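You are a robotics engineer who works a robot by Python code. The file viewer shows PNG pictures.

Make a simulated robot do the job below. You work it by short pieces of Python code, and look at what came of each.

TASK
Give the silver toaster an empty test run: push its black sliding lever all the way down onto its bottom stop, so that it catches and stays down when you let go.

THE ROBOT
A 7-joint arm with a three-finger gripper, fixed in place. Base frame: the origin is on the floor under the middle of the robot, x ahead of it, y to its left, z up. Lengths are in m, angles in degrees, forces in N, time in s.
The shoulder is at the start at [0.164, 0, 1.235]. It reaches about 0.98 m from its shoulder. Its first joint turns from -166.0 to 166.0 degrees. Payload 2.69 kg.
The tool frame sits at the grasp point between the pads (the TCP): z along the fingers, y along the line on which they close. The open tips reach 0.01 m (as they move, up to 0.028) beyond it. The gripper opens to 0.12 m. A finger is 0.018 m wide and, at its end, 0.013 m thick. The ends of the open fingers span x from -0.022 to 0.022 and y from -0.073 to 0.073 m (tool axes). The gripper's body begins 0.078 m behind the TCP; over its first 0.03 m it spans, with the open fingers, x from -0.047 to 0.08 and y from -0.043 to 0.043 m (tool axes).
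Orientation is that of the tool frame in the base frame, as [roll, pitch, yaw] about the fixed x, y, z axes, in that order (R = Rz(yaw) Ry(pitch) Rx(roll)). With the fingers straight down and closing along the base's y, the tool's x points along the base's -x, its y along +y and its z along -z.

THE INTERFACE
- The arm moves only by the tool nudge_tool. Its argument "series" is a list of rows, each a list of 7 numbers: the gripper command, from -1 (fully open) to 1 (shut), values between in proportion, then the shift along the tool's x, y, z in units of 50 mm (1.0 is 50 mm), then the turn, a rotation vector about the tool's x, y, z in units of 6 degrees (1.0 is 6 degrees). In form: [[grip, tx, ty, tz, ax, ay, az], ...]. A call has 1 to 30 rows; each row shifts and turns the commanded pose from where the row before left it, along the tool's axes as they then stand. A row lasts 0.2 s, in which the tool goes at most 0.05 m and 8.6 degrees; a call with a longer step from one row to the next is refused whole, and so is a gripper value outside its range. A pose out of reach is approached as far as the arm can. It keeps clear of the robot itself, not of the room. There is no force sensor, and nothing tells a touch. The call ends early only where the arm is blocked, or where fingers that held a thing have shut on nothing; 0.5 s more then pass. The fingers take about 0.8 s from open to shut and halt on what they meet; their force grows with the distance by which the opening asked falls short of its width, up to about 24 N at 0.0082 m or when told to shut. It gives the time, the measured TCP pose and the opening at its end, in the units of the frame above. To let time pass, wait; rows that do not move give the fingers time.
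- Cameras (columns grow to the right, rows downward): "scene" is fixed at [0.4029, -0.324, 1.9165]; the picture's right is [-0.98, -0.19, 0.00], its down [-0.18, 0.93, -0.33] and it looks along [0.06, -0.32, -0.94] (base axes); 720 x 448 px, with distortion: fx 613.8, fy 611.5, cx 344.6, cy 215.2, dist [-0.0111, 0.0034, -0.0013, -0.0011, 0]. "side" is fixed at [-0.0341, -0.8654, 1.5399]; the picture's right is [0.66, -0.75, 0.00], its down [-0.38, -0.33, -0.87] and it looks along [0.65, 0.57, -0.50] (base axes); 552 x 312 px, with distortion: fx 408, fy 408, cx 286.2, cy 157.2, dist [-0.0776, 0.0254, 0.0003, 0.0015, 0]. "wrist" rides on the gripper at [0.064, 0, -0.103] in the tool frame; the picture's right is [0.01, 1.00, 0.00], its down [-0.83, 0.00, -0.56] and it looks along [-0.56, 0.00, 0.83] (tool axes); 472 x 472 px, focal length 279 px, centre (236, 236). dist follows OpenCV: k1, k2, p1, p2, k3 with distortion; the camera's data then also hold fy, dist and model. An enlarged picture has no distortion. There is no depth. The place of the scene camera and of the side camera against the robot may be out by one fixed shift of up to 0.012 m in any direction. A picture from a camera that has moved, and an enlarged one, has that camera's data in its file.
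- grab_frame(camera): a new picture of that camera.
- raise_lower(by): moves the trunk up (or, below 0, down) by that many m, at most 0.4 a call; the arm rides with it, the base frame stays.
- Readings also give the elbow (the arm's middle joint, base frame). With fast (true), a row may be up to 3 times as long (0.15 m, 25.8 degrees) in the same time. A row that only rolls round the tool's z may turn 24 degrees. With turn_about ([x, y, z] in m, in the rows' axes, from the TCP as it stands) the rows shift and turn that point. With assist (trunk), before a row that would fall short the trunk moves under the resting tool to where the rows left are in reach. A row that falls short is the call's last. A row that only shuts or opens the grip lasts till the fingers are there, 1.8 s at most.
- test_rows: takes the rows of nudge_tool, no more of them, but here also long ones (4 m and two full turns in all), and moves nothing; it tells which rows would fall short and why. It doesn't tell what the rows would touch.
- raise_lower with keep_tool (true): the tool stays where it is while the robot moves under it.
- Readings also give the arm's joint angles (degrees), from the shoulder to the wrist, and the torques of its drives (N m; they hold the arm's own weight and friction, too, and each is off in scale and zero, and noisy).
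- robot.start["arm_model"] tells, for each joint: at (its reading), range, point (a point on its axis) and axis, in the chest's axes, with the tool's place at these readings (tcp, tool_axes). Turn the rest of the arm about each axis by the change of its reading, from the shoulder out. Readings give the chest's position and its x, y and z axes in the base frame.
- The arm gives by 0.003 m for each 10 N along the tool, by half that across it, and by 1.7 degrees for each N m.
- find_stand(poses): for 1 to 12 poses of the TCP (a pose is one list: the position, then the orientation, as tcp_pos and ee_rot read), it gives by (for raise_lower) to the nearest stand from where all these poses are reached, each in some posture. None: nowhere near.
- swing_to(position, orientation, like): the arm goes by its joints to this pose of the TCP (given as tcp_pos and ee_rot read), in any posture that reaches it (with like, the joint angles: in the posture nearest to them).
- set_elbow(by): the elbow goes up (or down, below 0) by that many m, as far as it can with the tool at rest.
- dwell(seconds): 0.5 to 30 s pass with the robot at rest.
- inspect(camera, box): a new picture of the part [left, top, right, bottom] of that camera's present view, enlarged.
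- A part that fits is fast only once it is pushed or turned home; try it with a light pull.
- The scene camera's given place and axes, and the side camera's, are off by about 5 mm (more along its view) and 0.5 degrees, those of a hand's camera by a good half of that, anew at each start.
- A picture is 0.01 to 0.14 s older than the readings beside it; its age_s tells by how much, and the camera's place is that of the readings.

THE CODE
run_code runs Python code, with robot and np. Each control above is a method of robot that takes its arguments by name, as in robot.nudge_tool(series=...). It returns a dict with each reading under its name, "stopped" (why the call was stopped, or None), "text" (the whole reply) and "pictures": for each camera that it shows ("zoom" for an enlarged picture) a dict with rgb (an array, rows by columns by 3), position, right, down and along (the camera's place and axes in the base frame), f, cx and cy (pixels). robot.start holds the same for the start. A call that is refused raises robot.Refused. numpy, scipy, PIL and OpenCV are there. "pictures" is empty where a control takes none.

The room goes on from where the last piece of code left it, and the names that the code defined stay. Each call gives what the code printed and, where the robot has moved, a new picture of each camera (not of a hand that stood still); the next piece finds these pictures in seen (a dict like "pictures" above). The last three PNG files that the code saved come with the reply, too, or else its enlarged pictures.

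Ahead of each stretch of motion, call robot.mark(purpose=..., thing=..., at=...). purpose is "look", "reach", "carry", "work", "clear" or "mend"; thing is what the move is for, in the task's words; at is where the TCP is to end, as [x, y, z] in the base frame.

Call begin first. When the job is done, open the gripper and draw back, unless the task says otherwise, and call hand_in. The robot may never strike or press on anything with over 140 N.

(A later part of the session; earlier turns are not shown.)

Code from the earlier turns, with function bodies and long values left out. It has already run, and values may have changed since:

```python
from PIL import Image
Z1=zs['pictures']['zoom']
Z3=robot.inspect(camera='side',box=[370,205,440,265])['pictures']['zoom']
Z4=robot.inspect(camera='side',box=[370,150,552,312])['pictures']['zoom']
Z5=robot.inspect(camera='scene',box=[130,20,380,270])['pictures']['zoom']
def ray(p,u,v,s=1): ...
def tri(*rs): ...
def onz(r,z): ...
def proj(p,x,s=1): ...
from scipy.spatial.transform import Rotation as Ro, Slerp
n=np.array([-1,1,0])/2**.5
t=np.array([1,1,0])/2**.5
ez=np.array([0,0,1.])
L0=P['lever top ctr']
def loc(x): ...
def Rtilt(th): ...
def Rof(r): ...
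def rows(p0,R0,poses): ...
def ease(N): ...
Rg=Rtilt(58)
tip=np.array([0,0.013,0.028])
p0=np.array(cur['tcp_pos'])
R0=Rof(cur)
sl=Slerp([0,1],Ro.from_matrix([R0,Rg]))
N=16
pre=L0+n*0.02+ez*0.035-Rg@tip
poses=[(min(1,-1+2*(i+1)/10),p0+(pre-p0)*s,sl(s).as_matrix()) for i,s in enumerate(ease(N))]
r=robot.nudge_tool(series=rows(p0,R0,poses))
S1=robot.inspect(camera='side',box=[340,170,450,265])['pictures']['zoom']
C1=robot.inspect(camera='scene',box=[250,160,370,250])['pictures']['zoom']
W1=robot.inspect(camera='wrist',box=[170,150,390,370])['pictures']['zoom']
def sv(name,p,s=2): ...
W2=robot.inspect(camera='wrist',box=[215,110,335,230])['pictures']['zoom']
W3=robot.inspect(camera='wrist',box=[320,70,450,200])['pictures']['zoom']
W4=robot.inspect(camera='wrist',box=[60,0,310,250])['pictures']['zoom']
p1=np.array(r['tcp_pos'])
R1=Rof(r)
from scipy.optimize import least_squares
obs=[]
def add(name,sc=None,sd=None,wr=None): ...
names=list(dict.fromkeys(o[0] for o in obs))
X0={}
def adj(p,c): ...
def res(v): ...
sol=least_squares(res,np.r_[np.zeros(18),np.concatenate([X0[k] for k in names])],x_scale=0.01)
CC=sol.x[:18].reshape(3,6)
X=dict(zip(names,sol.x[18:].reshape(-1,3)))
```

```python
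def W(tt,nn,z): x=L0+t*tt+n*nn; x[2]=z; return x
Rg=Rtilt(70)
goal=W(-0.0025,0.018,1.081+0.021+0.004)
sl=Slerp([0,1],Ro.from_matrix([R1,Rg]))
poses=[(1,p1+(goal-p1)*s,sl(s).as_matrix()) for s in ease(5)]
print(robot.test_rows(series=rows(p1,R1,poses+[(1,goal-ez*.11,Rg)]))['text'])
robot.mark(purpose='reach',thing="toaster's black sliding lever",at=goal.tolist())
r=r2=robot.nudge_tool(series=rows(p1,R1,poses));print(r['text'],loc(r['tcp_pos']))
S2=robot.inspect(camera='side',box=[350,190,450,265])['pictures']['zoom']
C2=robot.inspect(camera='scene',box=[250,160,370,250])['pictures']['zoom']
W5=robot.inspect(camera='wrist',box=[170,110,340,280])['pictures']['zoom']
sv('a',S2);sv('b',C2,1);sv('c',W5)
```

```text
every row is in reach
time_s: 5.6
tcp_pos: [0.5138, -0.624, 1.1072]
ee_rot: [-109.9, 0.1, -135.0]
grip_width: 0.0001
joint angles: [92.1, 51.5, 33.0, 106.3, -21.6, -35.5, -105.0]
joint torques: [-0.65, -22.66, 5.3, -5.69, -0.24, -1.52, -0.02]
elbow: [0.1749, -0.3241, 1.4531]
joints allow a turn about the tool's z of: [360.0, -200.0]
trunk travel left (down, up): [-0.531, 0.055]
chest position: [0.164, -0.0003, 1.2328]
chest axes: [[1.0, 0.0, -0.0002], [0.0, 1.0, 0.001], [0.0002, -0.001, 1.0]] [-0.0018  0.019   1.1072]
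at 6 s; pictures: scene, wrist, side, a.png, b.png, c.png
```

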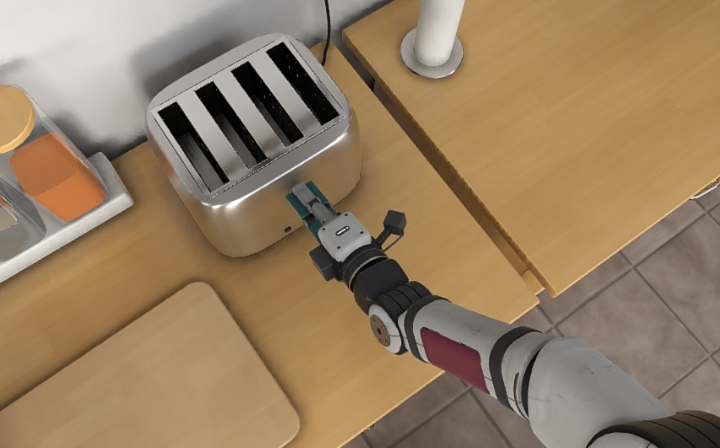

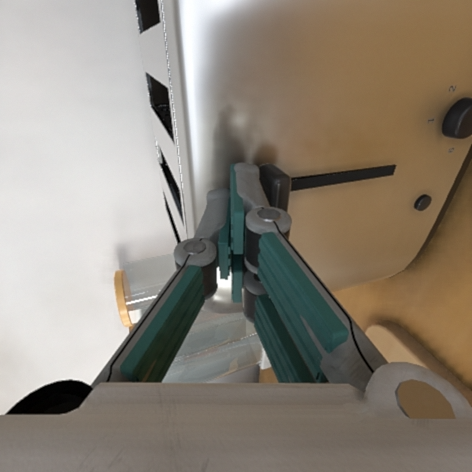

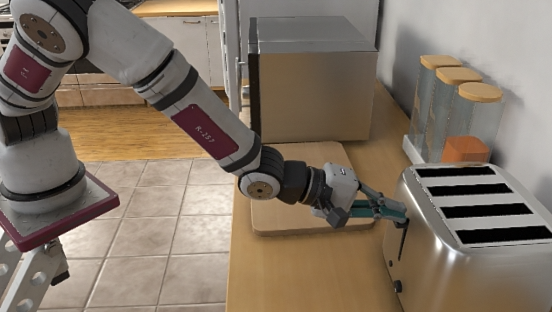

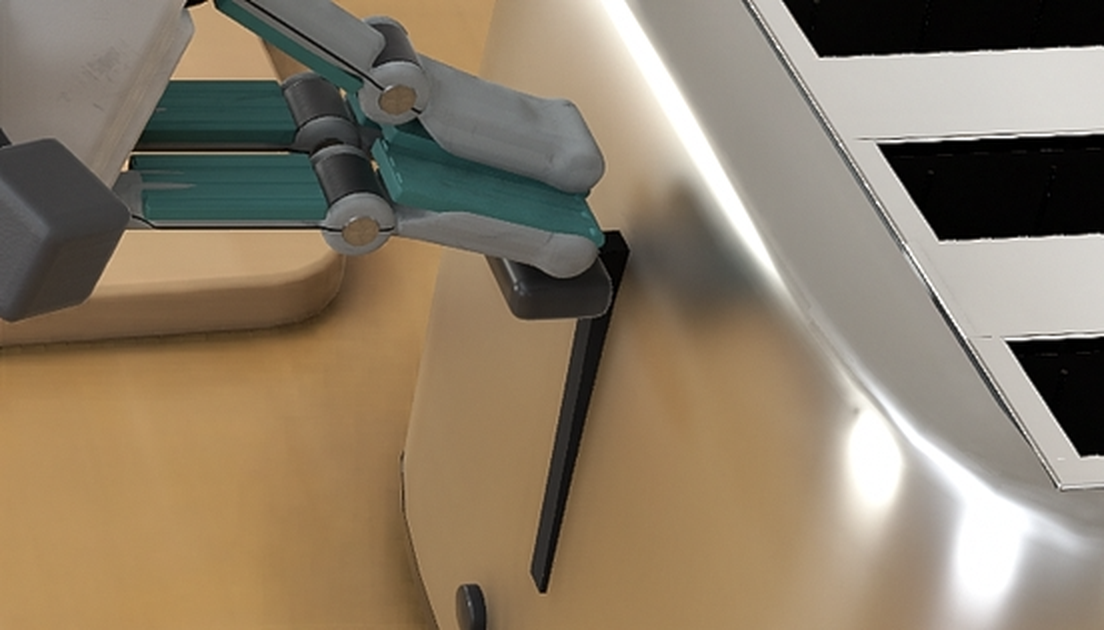

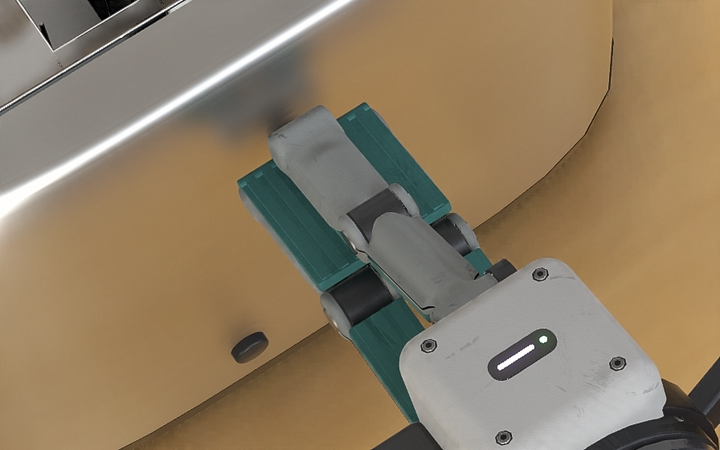

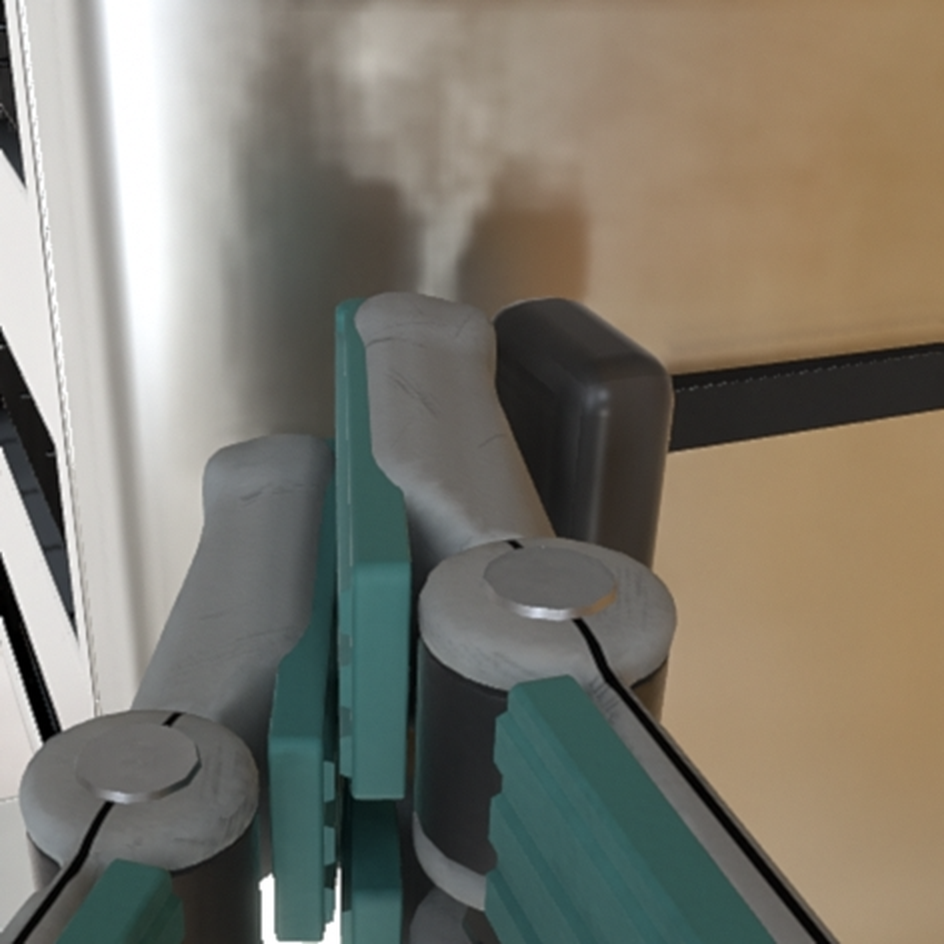

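```python
p2=np.array(r['tcp_pos']);R2=Rof(r)
goal=W(-0.002,0.0182,1.027)
robot.mark(purpose='work',thing="toaster's black sliding lever",at=W(-0.002,0.0182,1.008).tolist())
poses=[(1,p2+(goal-p2)*s,R2) for s in ease(9)]
r=r3=robot.nudge_tool(series=rows(p2,R2,poses));print(r['text'],loc(r['tcp_pos']))
def look():
    S=robot.inspect(camera='side',box=[350,210,450,285])['pictures']['zoom']
    Wz=robot.inspect(camera='wrist',box=[170,110,340,280])['pictures']['zoom']
    sv('a',S);sv('c',Wz);return S,Wz
S3,W6=look()
```

```text
time_s: 7.9
tcp_pos: [0.5134, -0.6248, 1.0263]
ee_rot: [-109.9, 0.1, -135.0]
grip_width: 0.0001
joint angles: [89.8, 61.3, 29.6, 103.3, -23.9, -41.7, -107.1]
joint torques: [-0.5, -24.55, 5.54, -4.72, -0.2, -1.36, 0.01]
elbow: [0.1848, -0.3604, 1.3948]
joints allow a turn about the tool's z of: [360.0, -190.0]
trunk travel left (down, up): [-0.531, 0.055]
chest position: [0.1641, -0.0013, 1.2327]
chest axes: [[1.0, 0.0, -0.0002], [0.0, 1.0, 0.001], [0.0002, -0.001, 1.0]] [-0.0026  0.0188  1.0263]
at 8 s; pictures: scene, wrist, side, a.png, c.png
```

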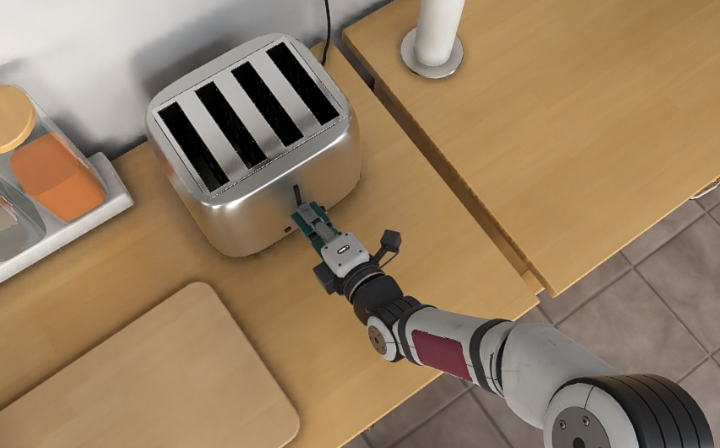

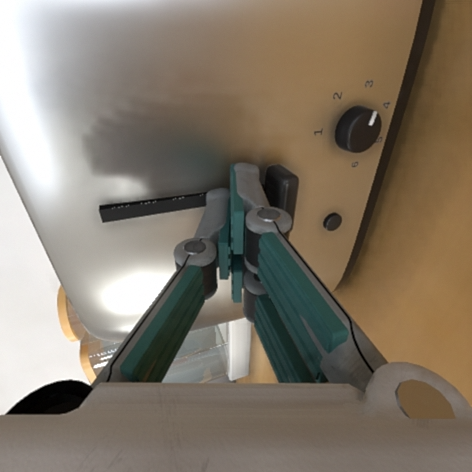

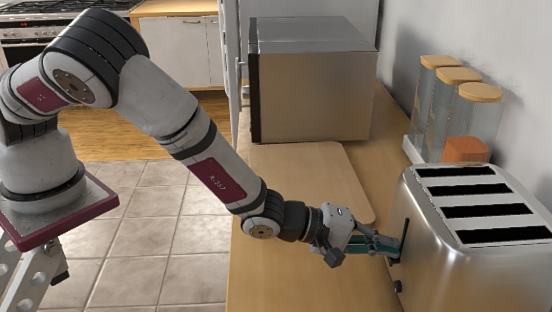

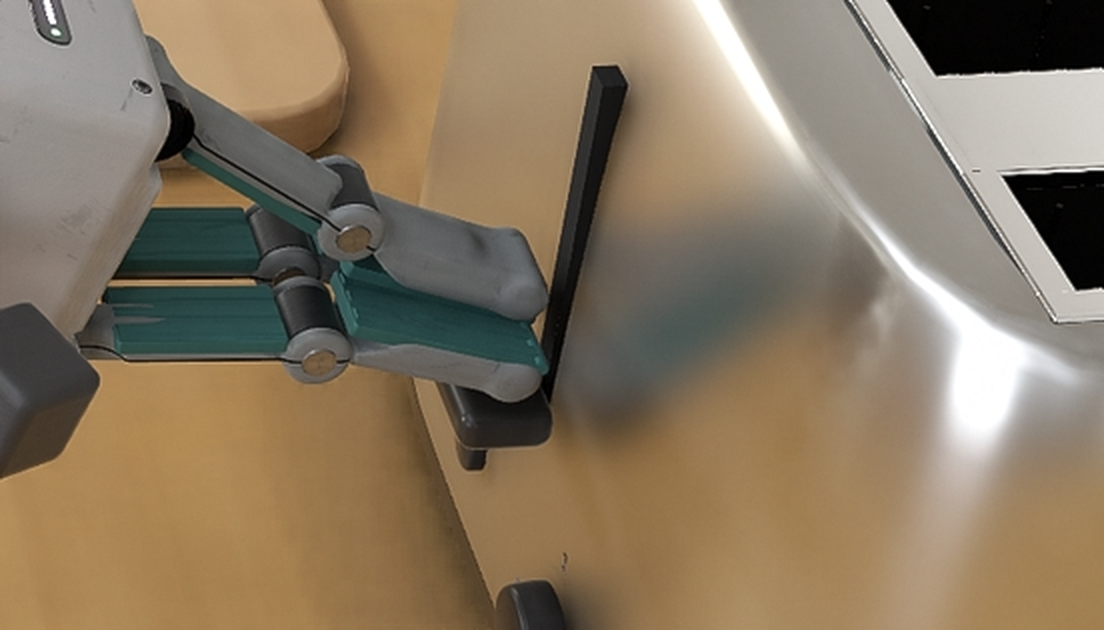

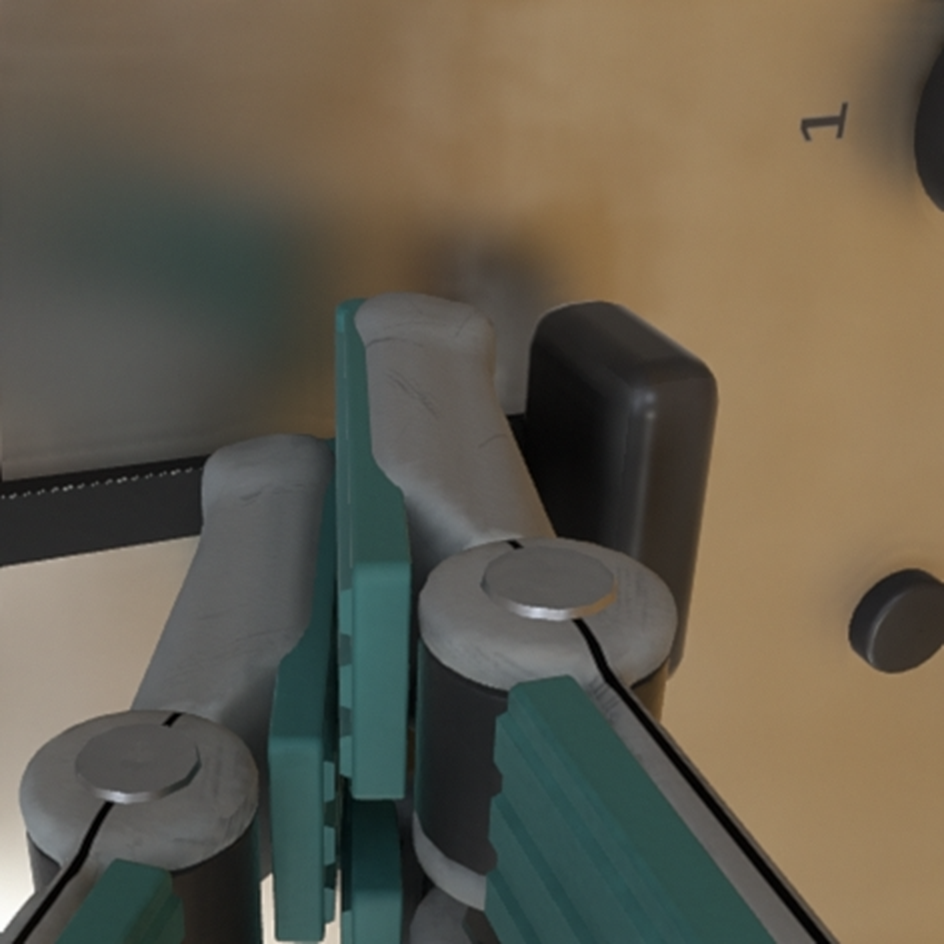

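```python
def ont(r_,tt):
    o,d=r_; return o+d*(tt-(o-L0)@t)/(d@t)
c0,e=tri(ray(adj(W2,CC[2]),646,359,2),ray(adj(W5,CC[2]),601,394,2),ray(adj(Z3,CC[1]),466,211,2));print(loc(c0),e)
tt=loc(c0)[0]
print('before',loc(ont(ray(adj(W5,CC[2]),601,394,2),tt)),loc(ont(ray(adj(S2,CC[1]),522,286,2),tt)))
print('now',loc(ont(ray(adj(W6,CC[2]),647,397,2),tt)),loc(ont(ray(adj(S3,CC[1]),469,420,2),tt)))
print(loc(tri(ray(adj(W6,CC[2]),647,397,2),ray(adj(S3,CC[1]),469,420,2))[0]))
S4=robot.inspect(camera='side',box=[370,235,420,275])['pictures']['zoom'];sv('a',S4)
W7=robot.inspect(camera='wrist',box=[170,110,340,280])['pictures']['zoom'];sv('b',W7)
C4=robot.inspect(camera='scene',box=[130,20,380,270])['pictures']['zoom'];sv('c',C4)
```

```text
[-0.018   0.0073  1.0784] [0.0003, 0.0003, 0.0001]
before [-0.018   0.0071  1.0787] [-0.018   0.0077  1.0803]
now [-0.018   0.0075  0.9948] [-0.018   0.0081  0.9936]
[-0.0188  0.0086  0.9951]
at 8 s; pictures: a.png, b.png, c.png
```

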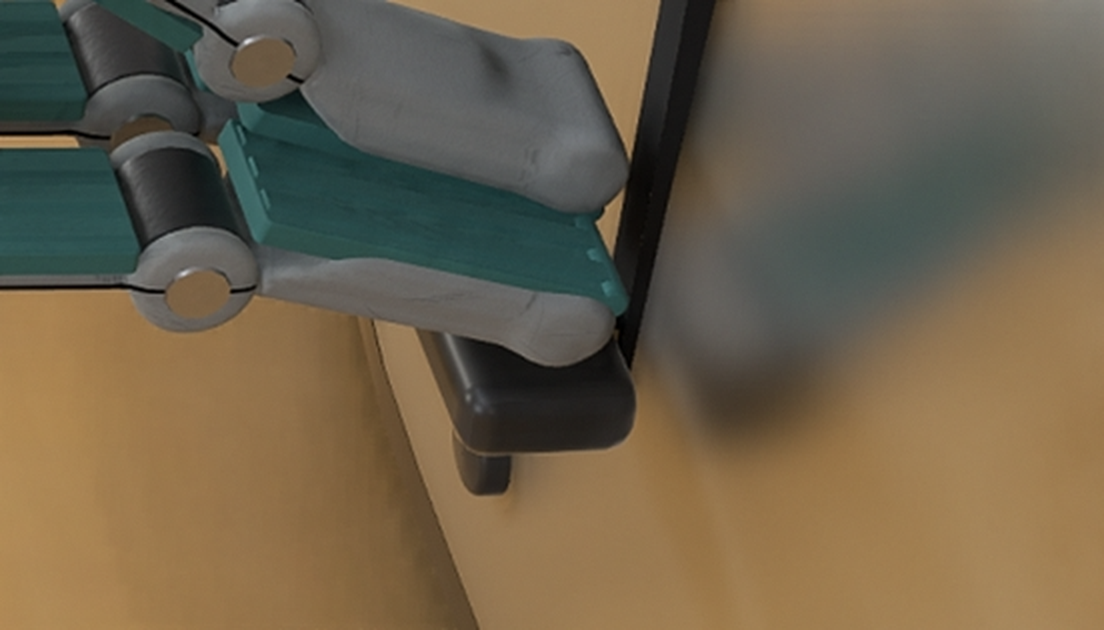

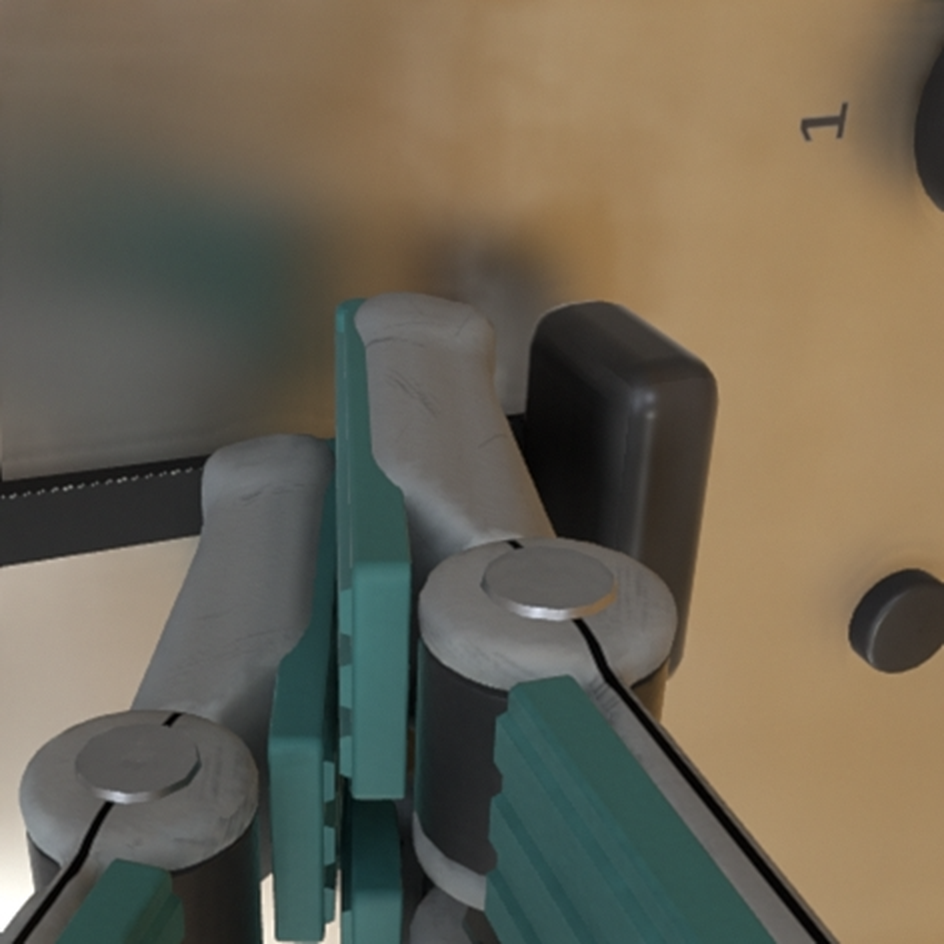

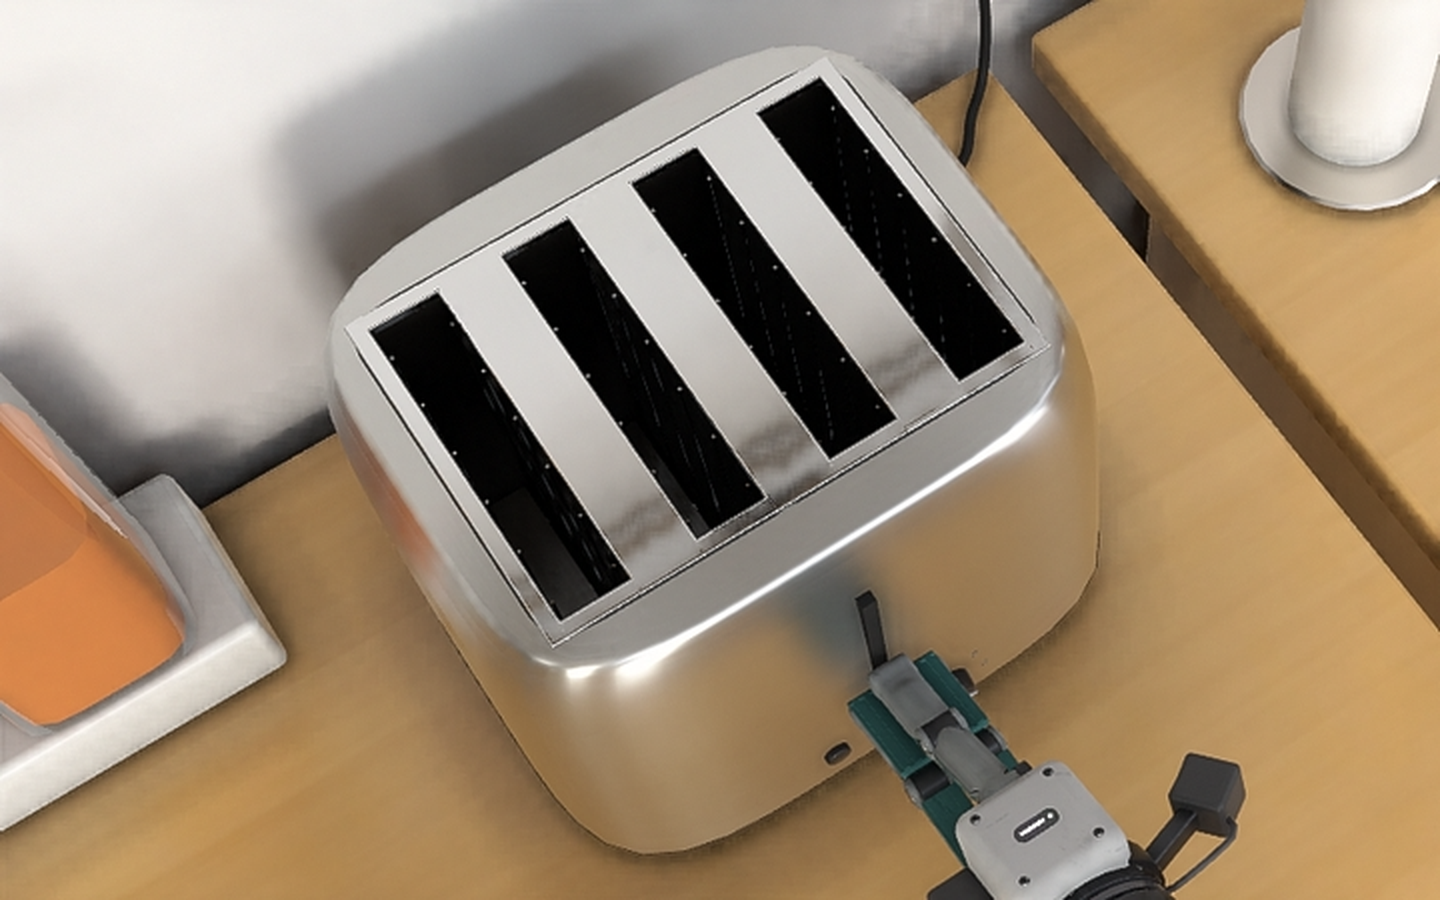

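```python
p3=np.array(r['tcp_pos']);R3=Rof(r)
goal=p3-ez*0.012
robot.mark(purpose='work',thing="toaster's black sliding lever",at=goal.tolist())
poses=[(1,p3+(goal-p3)*s,R3) for s in (0.35,0.7,0.9,1)]
r=r4=robot.nudge_tool(series=rows(p3,R3,poses));print(r['text'],loc(r['tcp_pos']))
S5=robot.inspect(camera='side',box=[370,235,420,275])['pictures']['zoom'];sv('a',S5)
W8=robot.inspect(camera='wrist',box=[170,110,340,280])['pictures']['zoom'];sv('b',W8)
```

```text
time_s: 8.8
tcp_pos: [0.5134, -0.6248, 1.0155]
ee_rot: [-110.0, 0.1, -135.2]
grip_width: 0.0001
joint angles: [89.3, 62.5, 29.1, 102.8, -24.1, -42.7, -107.3]
joint torques: [-1.3, -22.61, 5.02, -3.64, -0.25, -0.97, -0.04]
elbow: [0.1877, -0.366, 1.3852]
joints allow a turn about the tool's z of: [360.0, -180.0]
trunk travel left (down, up): [-0.531, 0.055]
chest position: [0.1639, -0.0013, 1.2327]
chest axes: [[1.0, 0.0, -0.0001], [0.0, 1.0, 0.0009], [0.0001, -0.0009, 1.0]] [-0.0026  0.0188  1.0155]
at 9 s; pictures: scene, wrist, side, a.png, b.png
```

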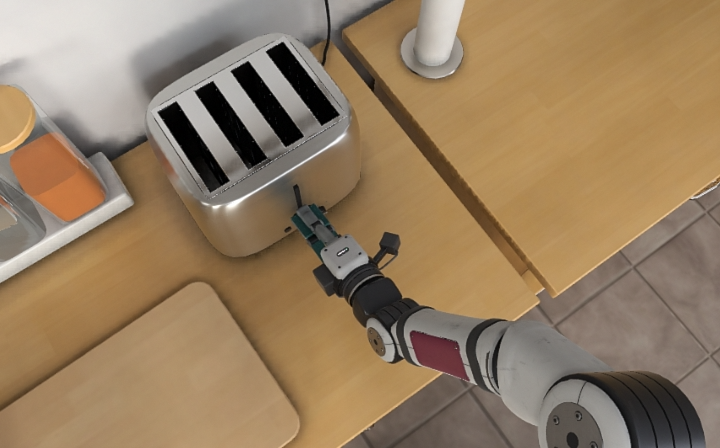

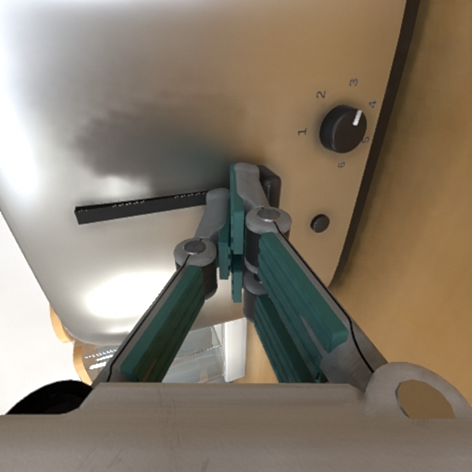

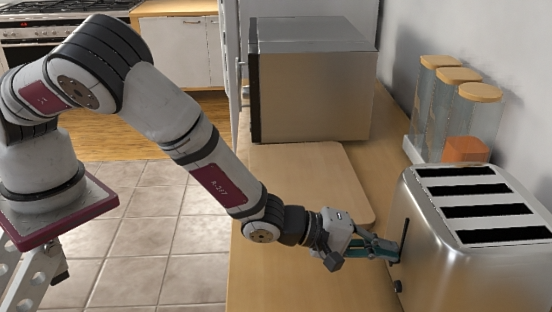

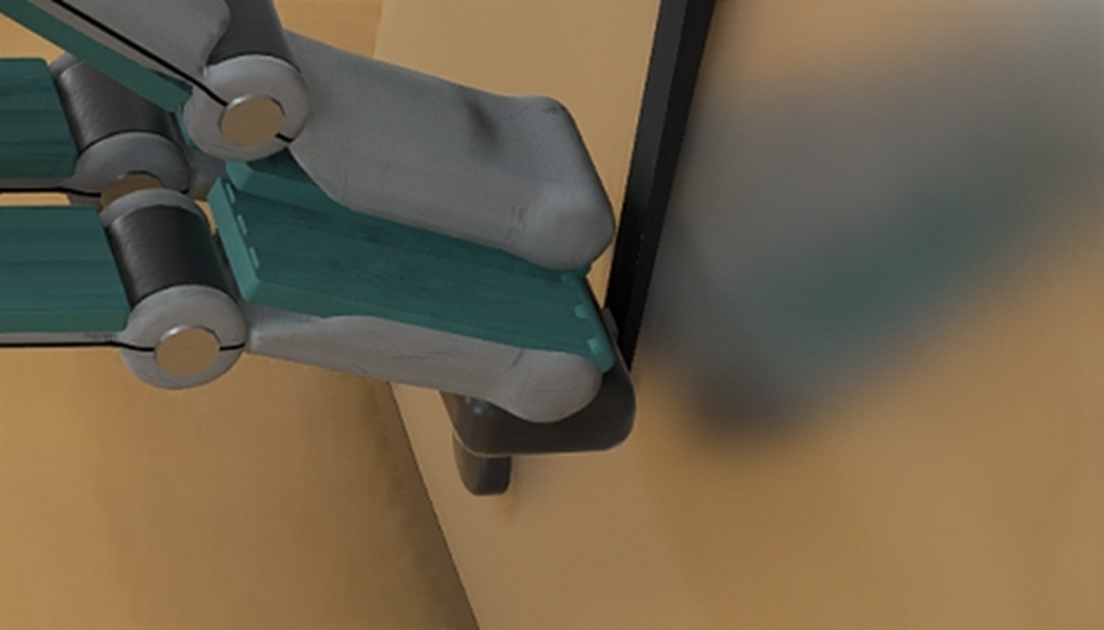

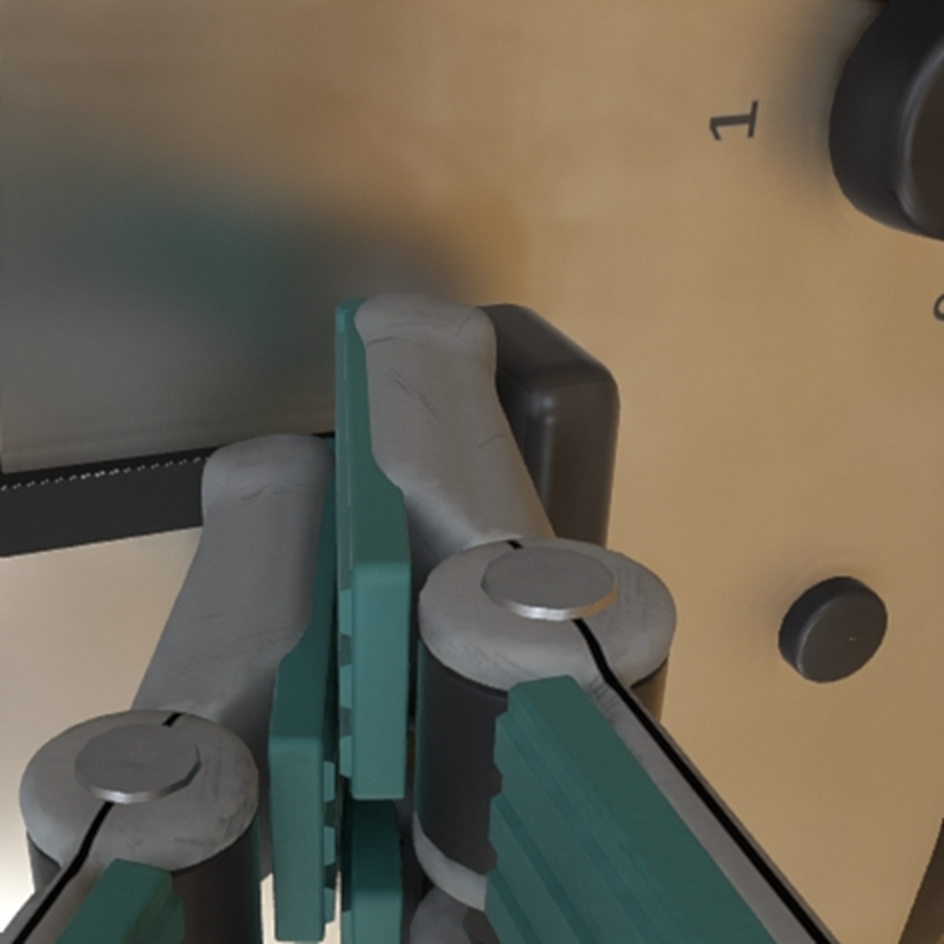

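```python
p4=np.array(r['tcp_pos']);R4=Rof(r)
goal=p4-ez*0.002
robot.mark(purpose='work',thing="toaster's black sliding lever",at=goal.tolist())
r=r5=robot.nudge_tool(series=rows(p4,R4,[(1,goal,R4)]));print(r['text'],loc(r['tcp_pos']))
S6=robot.inspect(camera='side',box=[370,235,420,275])['pictures']['zoom'];sv('a',S6)
```

```text
time_s: 9.2
tcp_pos: [0.5133, -0.6248, 1.0151]
ee_rot: [-109.7, 0.2, -135.0]
grip_width: 0.0001
joint angles: [89.3, 62.7, 29.0, 102.7, -24.3, -42.9, -107.2]
joint torques: [-0.54, -20.35, 3.93, -4.22, 0.03, -0.28, 0.03]
elbow: [0.1864, -0.3622, 1.384]
joints allow a turn about the tool's z of: [360.0, -180.0]
trunk travel left (down, up): [-0.531, 0.055]
chest position: [0.1637, -0.0009, 1.2328]
chest axes: [[1.0, 0.0, 0.0], [0.0, 1.0, 0.0007], [0.0, -0.0007, 1.0]] [-0.0027  0.0188  1.0151]
at 9 s; pictures: scene, wrist, side, a.png
```

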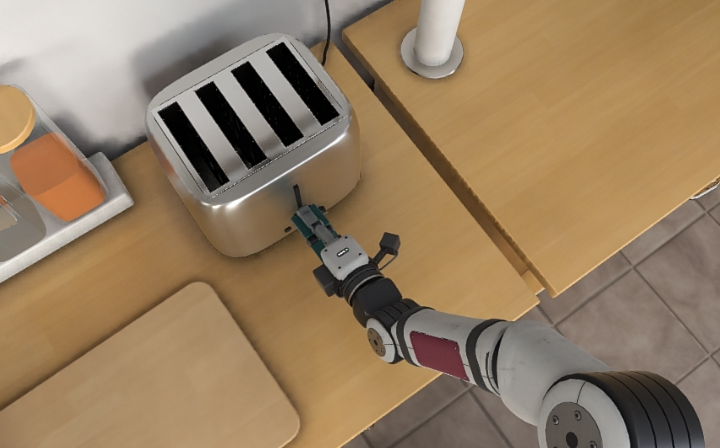

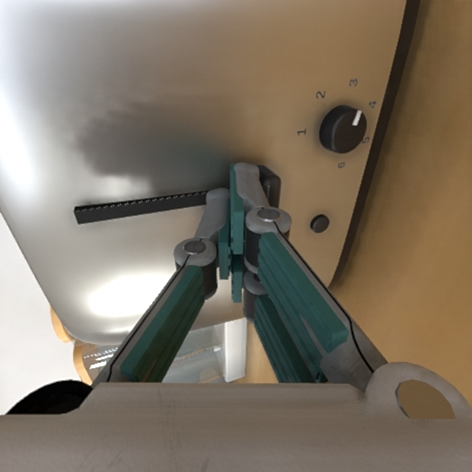

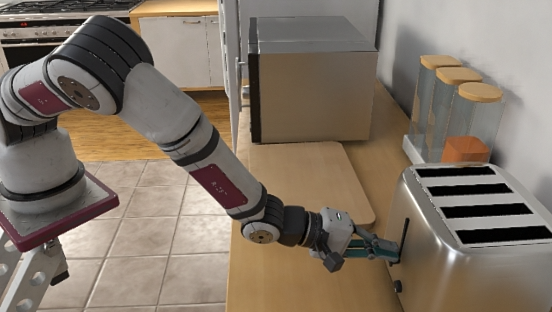

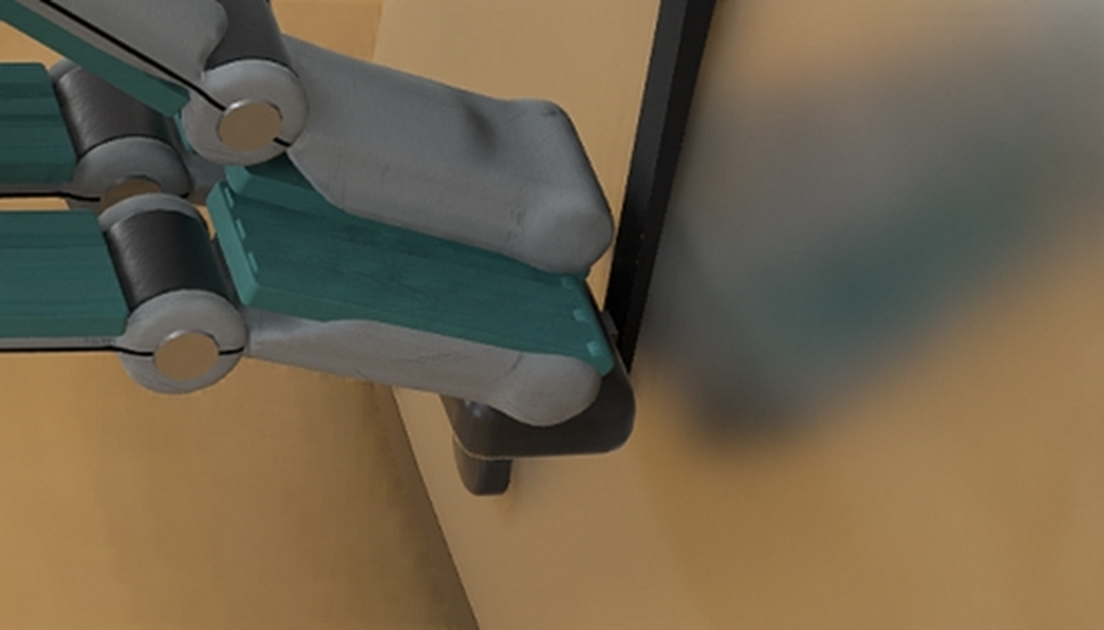

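```python
p5=np.array(r['tcp_pos']);R5=Rof(r)
goal=p5+n*0.12+ez*0.10
ctrl=p5+n*0.025+ez*0.045
robot.mark(purpose='clear',thing="toaster's black sliding lever",at=goal.tolist())
gs=[1,1,1,1,0.4,-0.2,-0.7,-1,-1]
poses=[(g,(1-s)**2*p5+2*s*(1-s)*ctrl+s*s*goal,R5) for g,s in zip(gs,ease(9))]
rw=rows(p5,R5,poses)
tx=robot.test_rows(series=rw)['text'];print(tx)
if 'every row' in tx:
    r=r6=robot.nudge_tool(series=rw);print(r['text'],loc(r['tcp_pos']))
S7=robot.inspect(camera='side',box=[370,235,420,275])['pictures']['zoom'];sv('a',S7)
C7=robot.inspect(camera='scene',box=[250,160,370,250])['pictures']['zoom'];sv('b',C7,1)
```

```text
every row is in reach
time_s: 11.6
tcp_pos: [0.4289, -0.5384, 1.1117]
ee_rot: [-109.9, 0.0, -135.4]
grip_width: 0.1198
joint angles: [102.1, 43.4, 33.5, 127.5, -25.9, -47.1, -105.0]
joint torques: [-1.01, -18.17, 4.41, -4.34, -0.37, -1.41, 0.02]
elbow: [0.1262, -0.2911, 1.4953]
joints allow a turn about the tool's z of: [360.0, -190.0]
trunk travel left (down, up): [-0.531, 0.055]
chest position: [0.1635, -0.0001, 1.2328]
chest axes: [[1.0, 0.0, 0.0], [0.0, 1.0, 0.0008], [0.0, -0.0008, 1.0]] [-0.0013  0.1396  1.1117]
at 12 s; pictures: scene, wrist, side, a.png, b.png
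```

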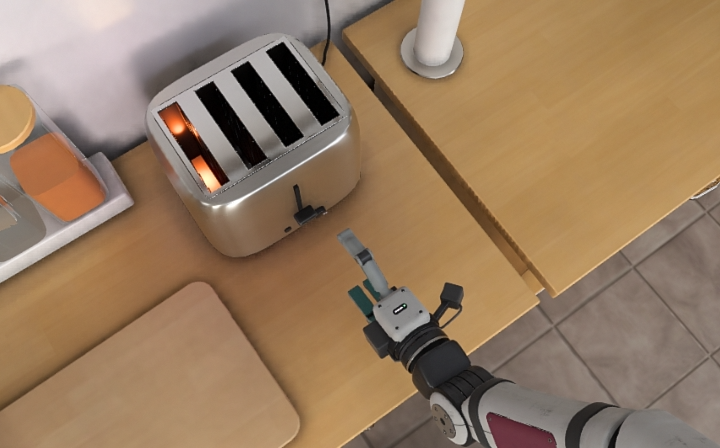

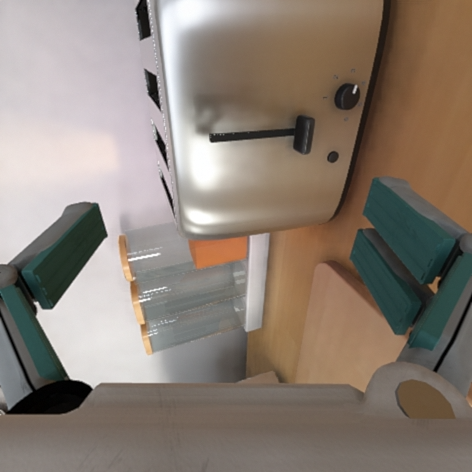

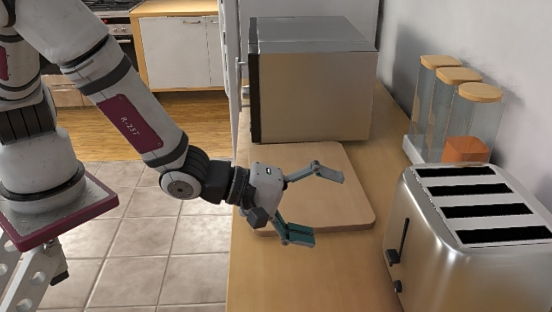

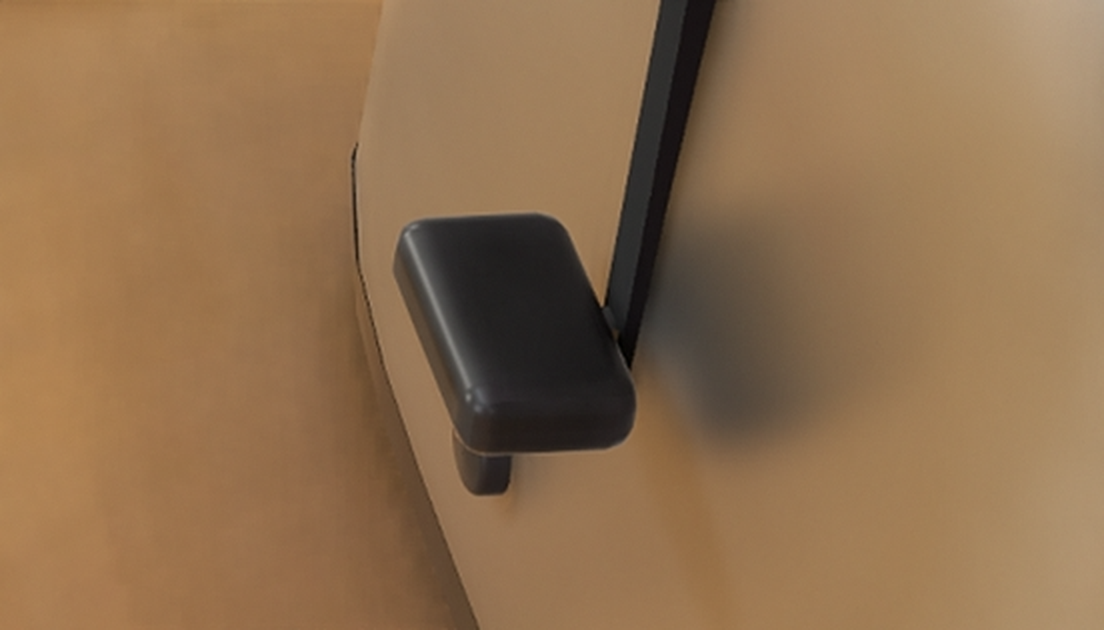

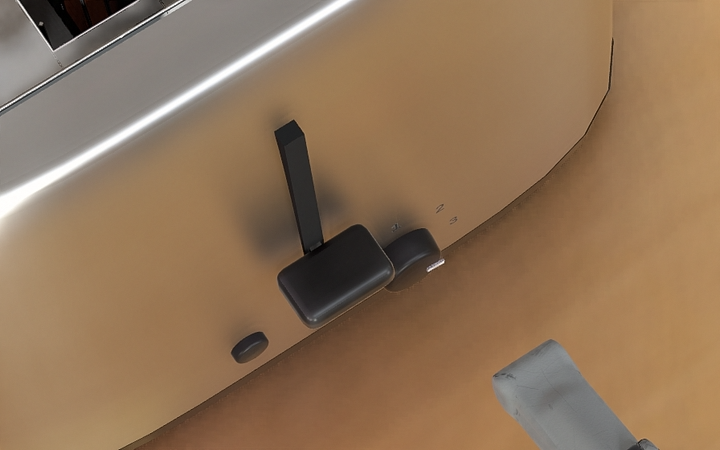

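Request:
hand_in()

```text
Handed in.
```

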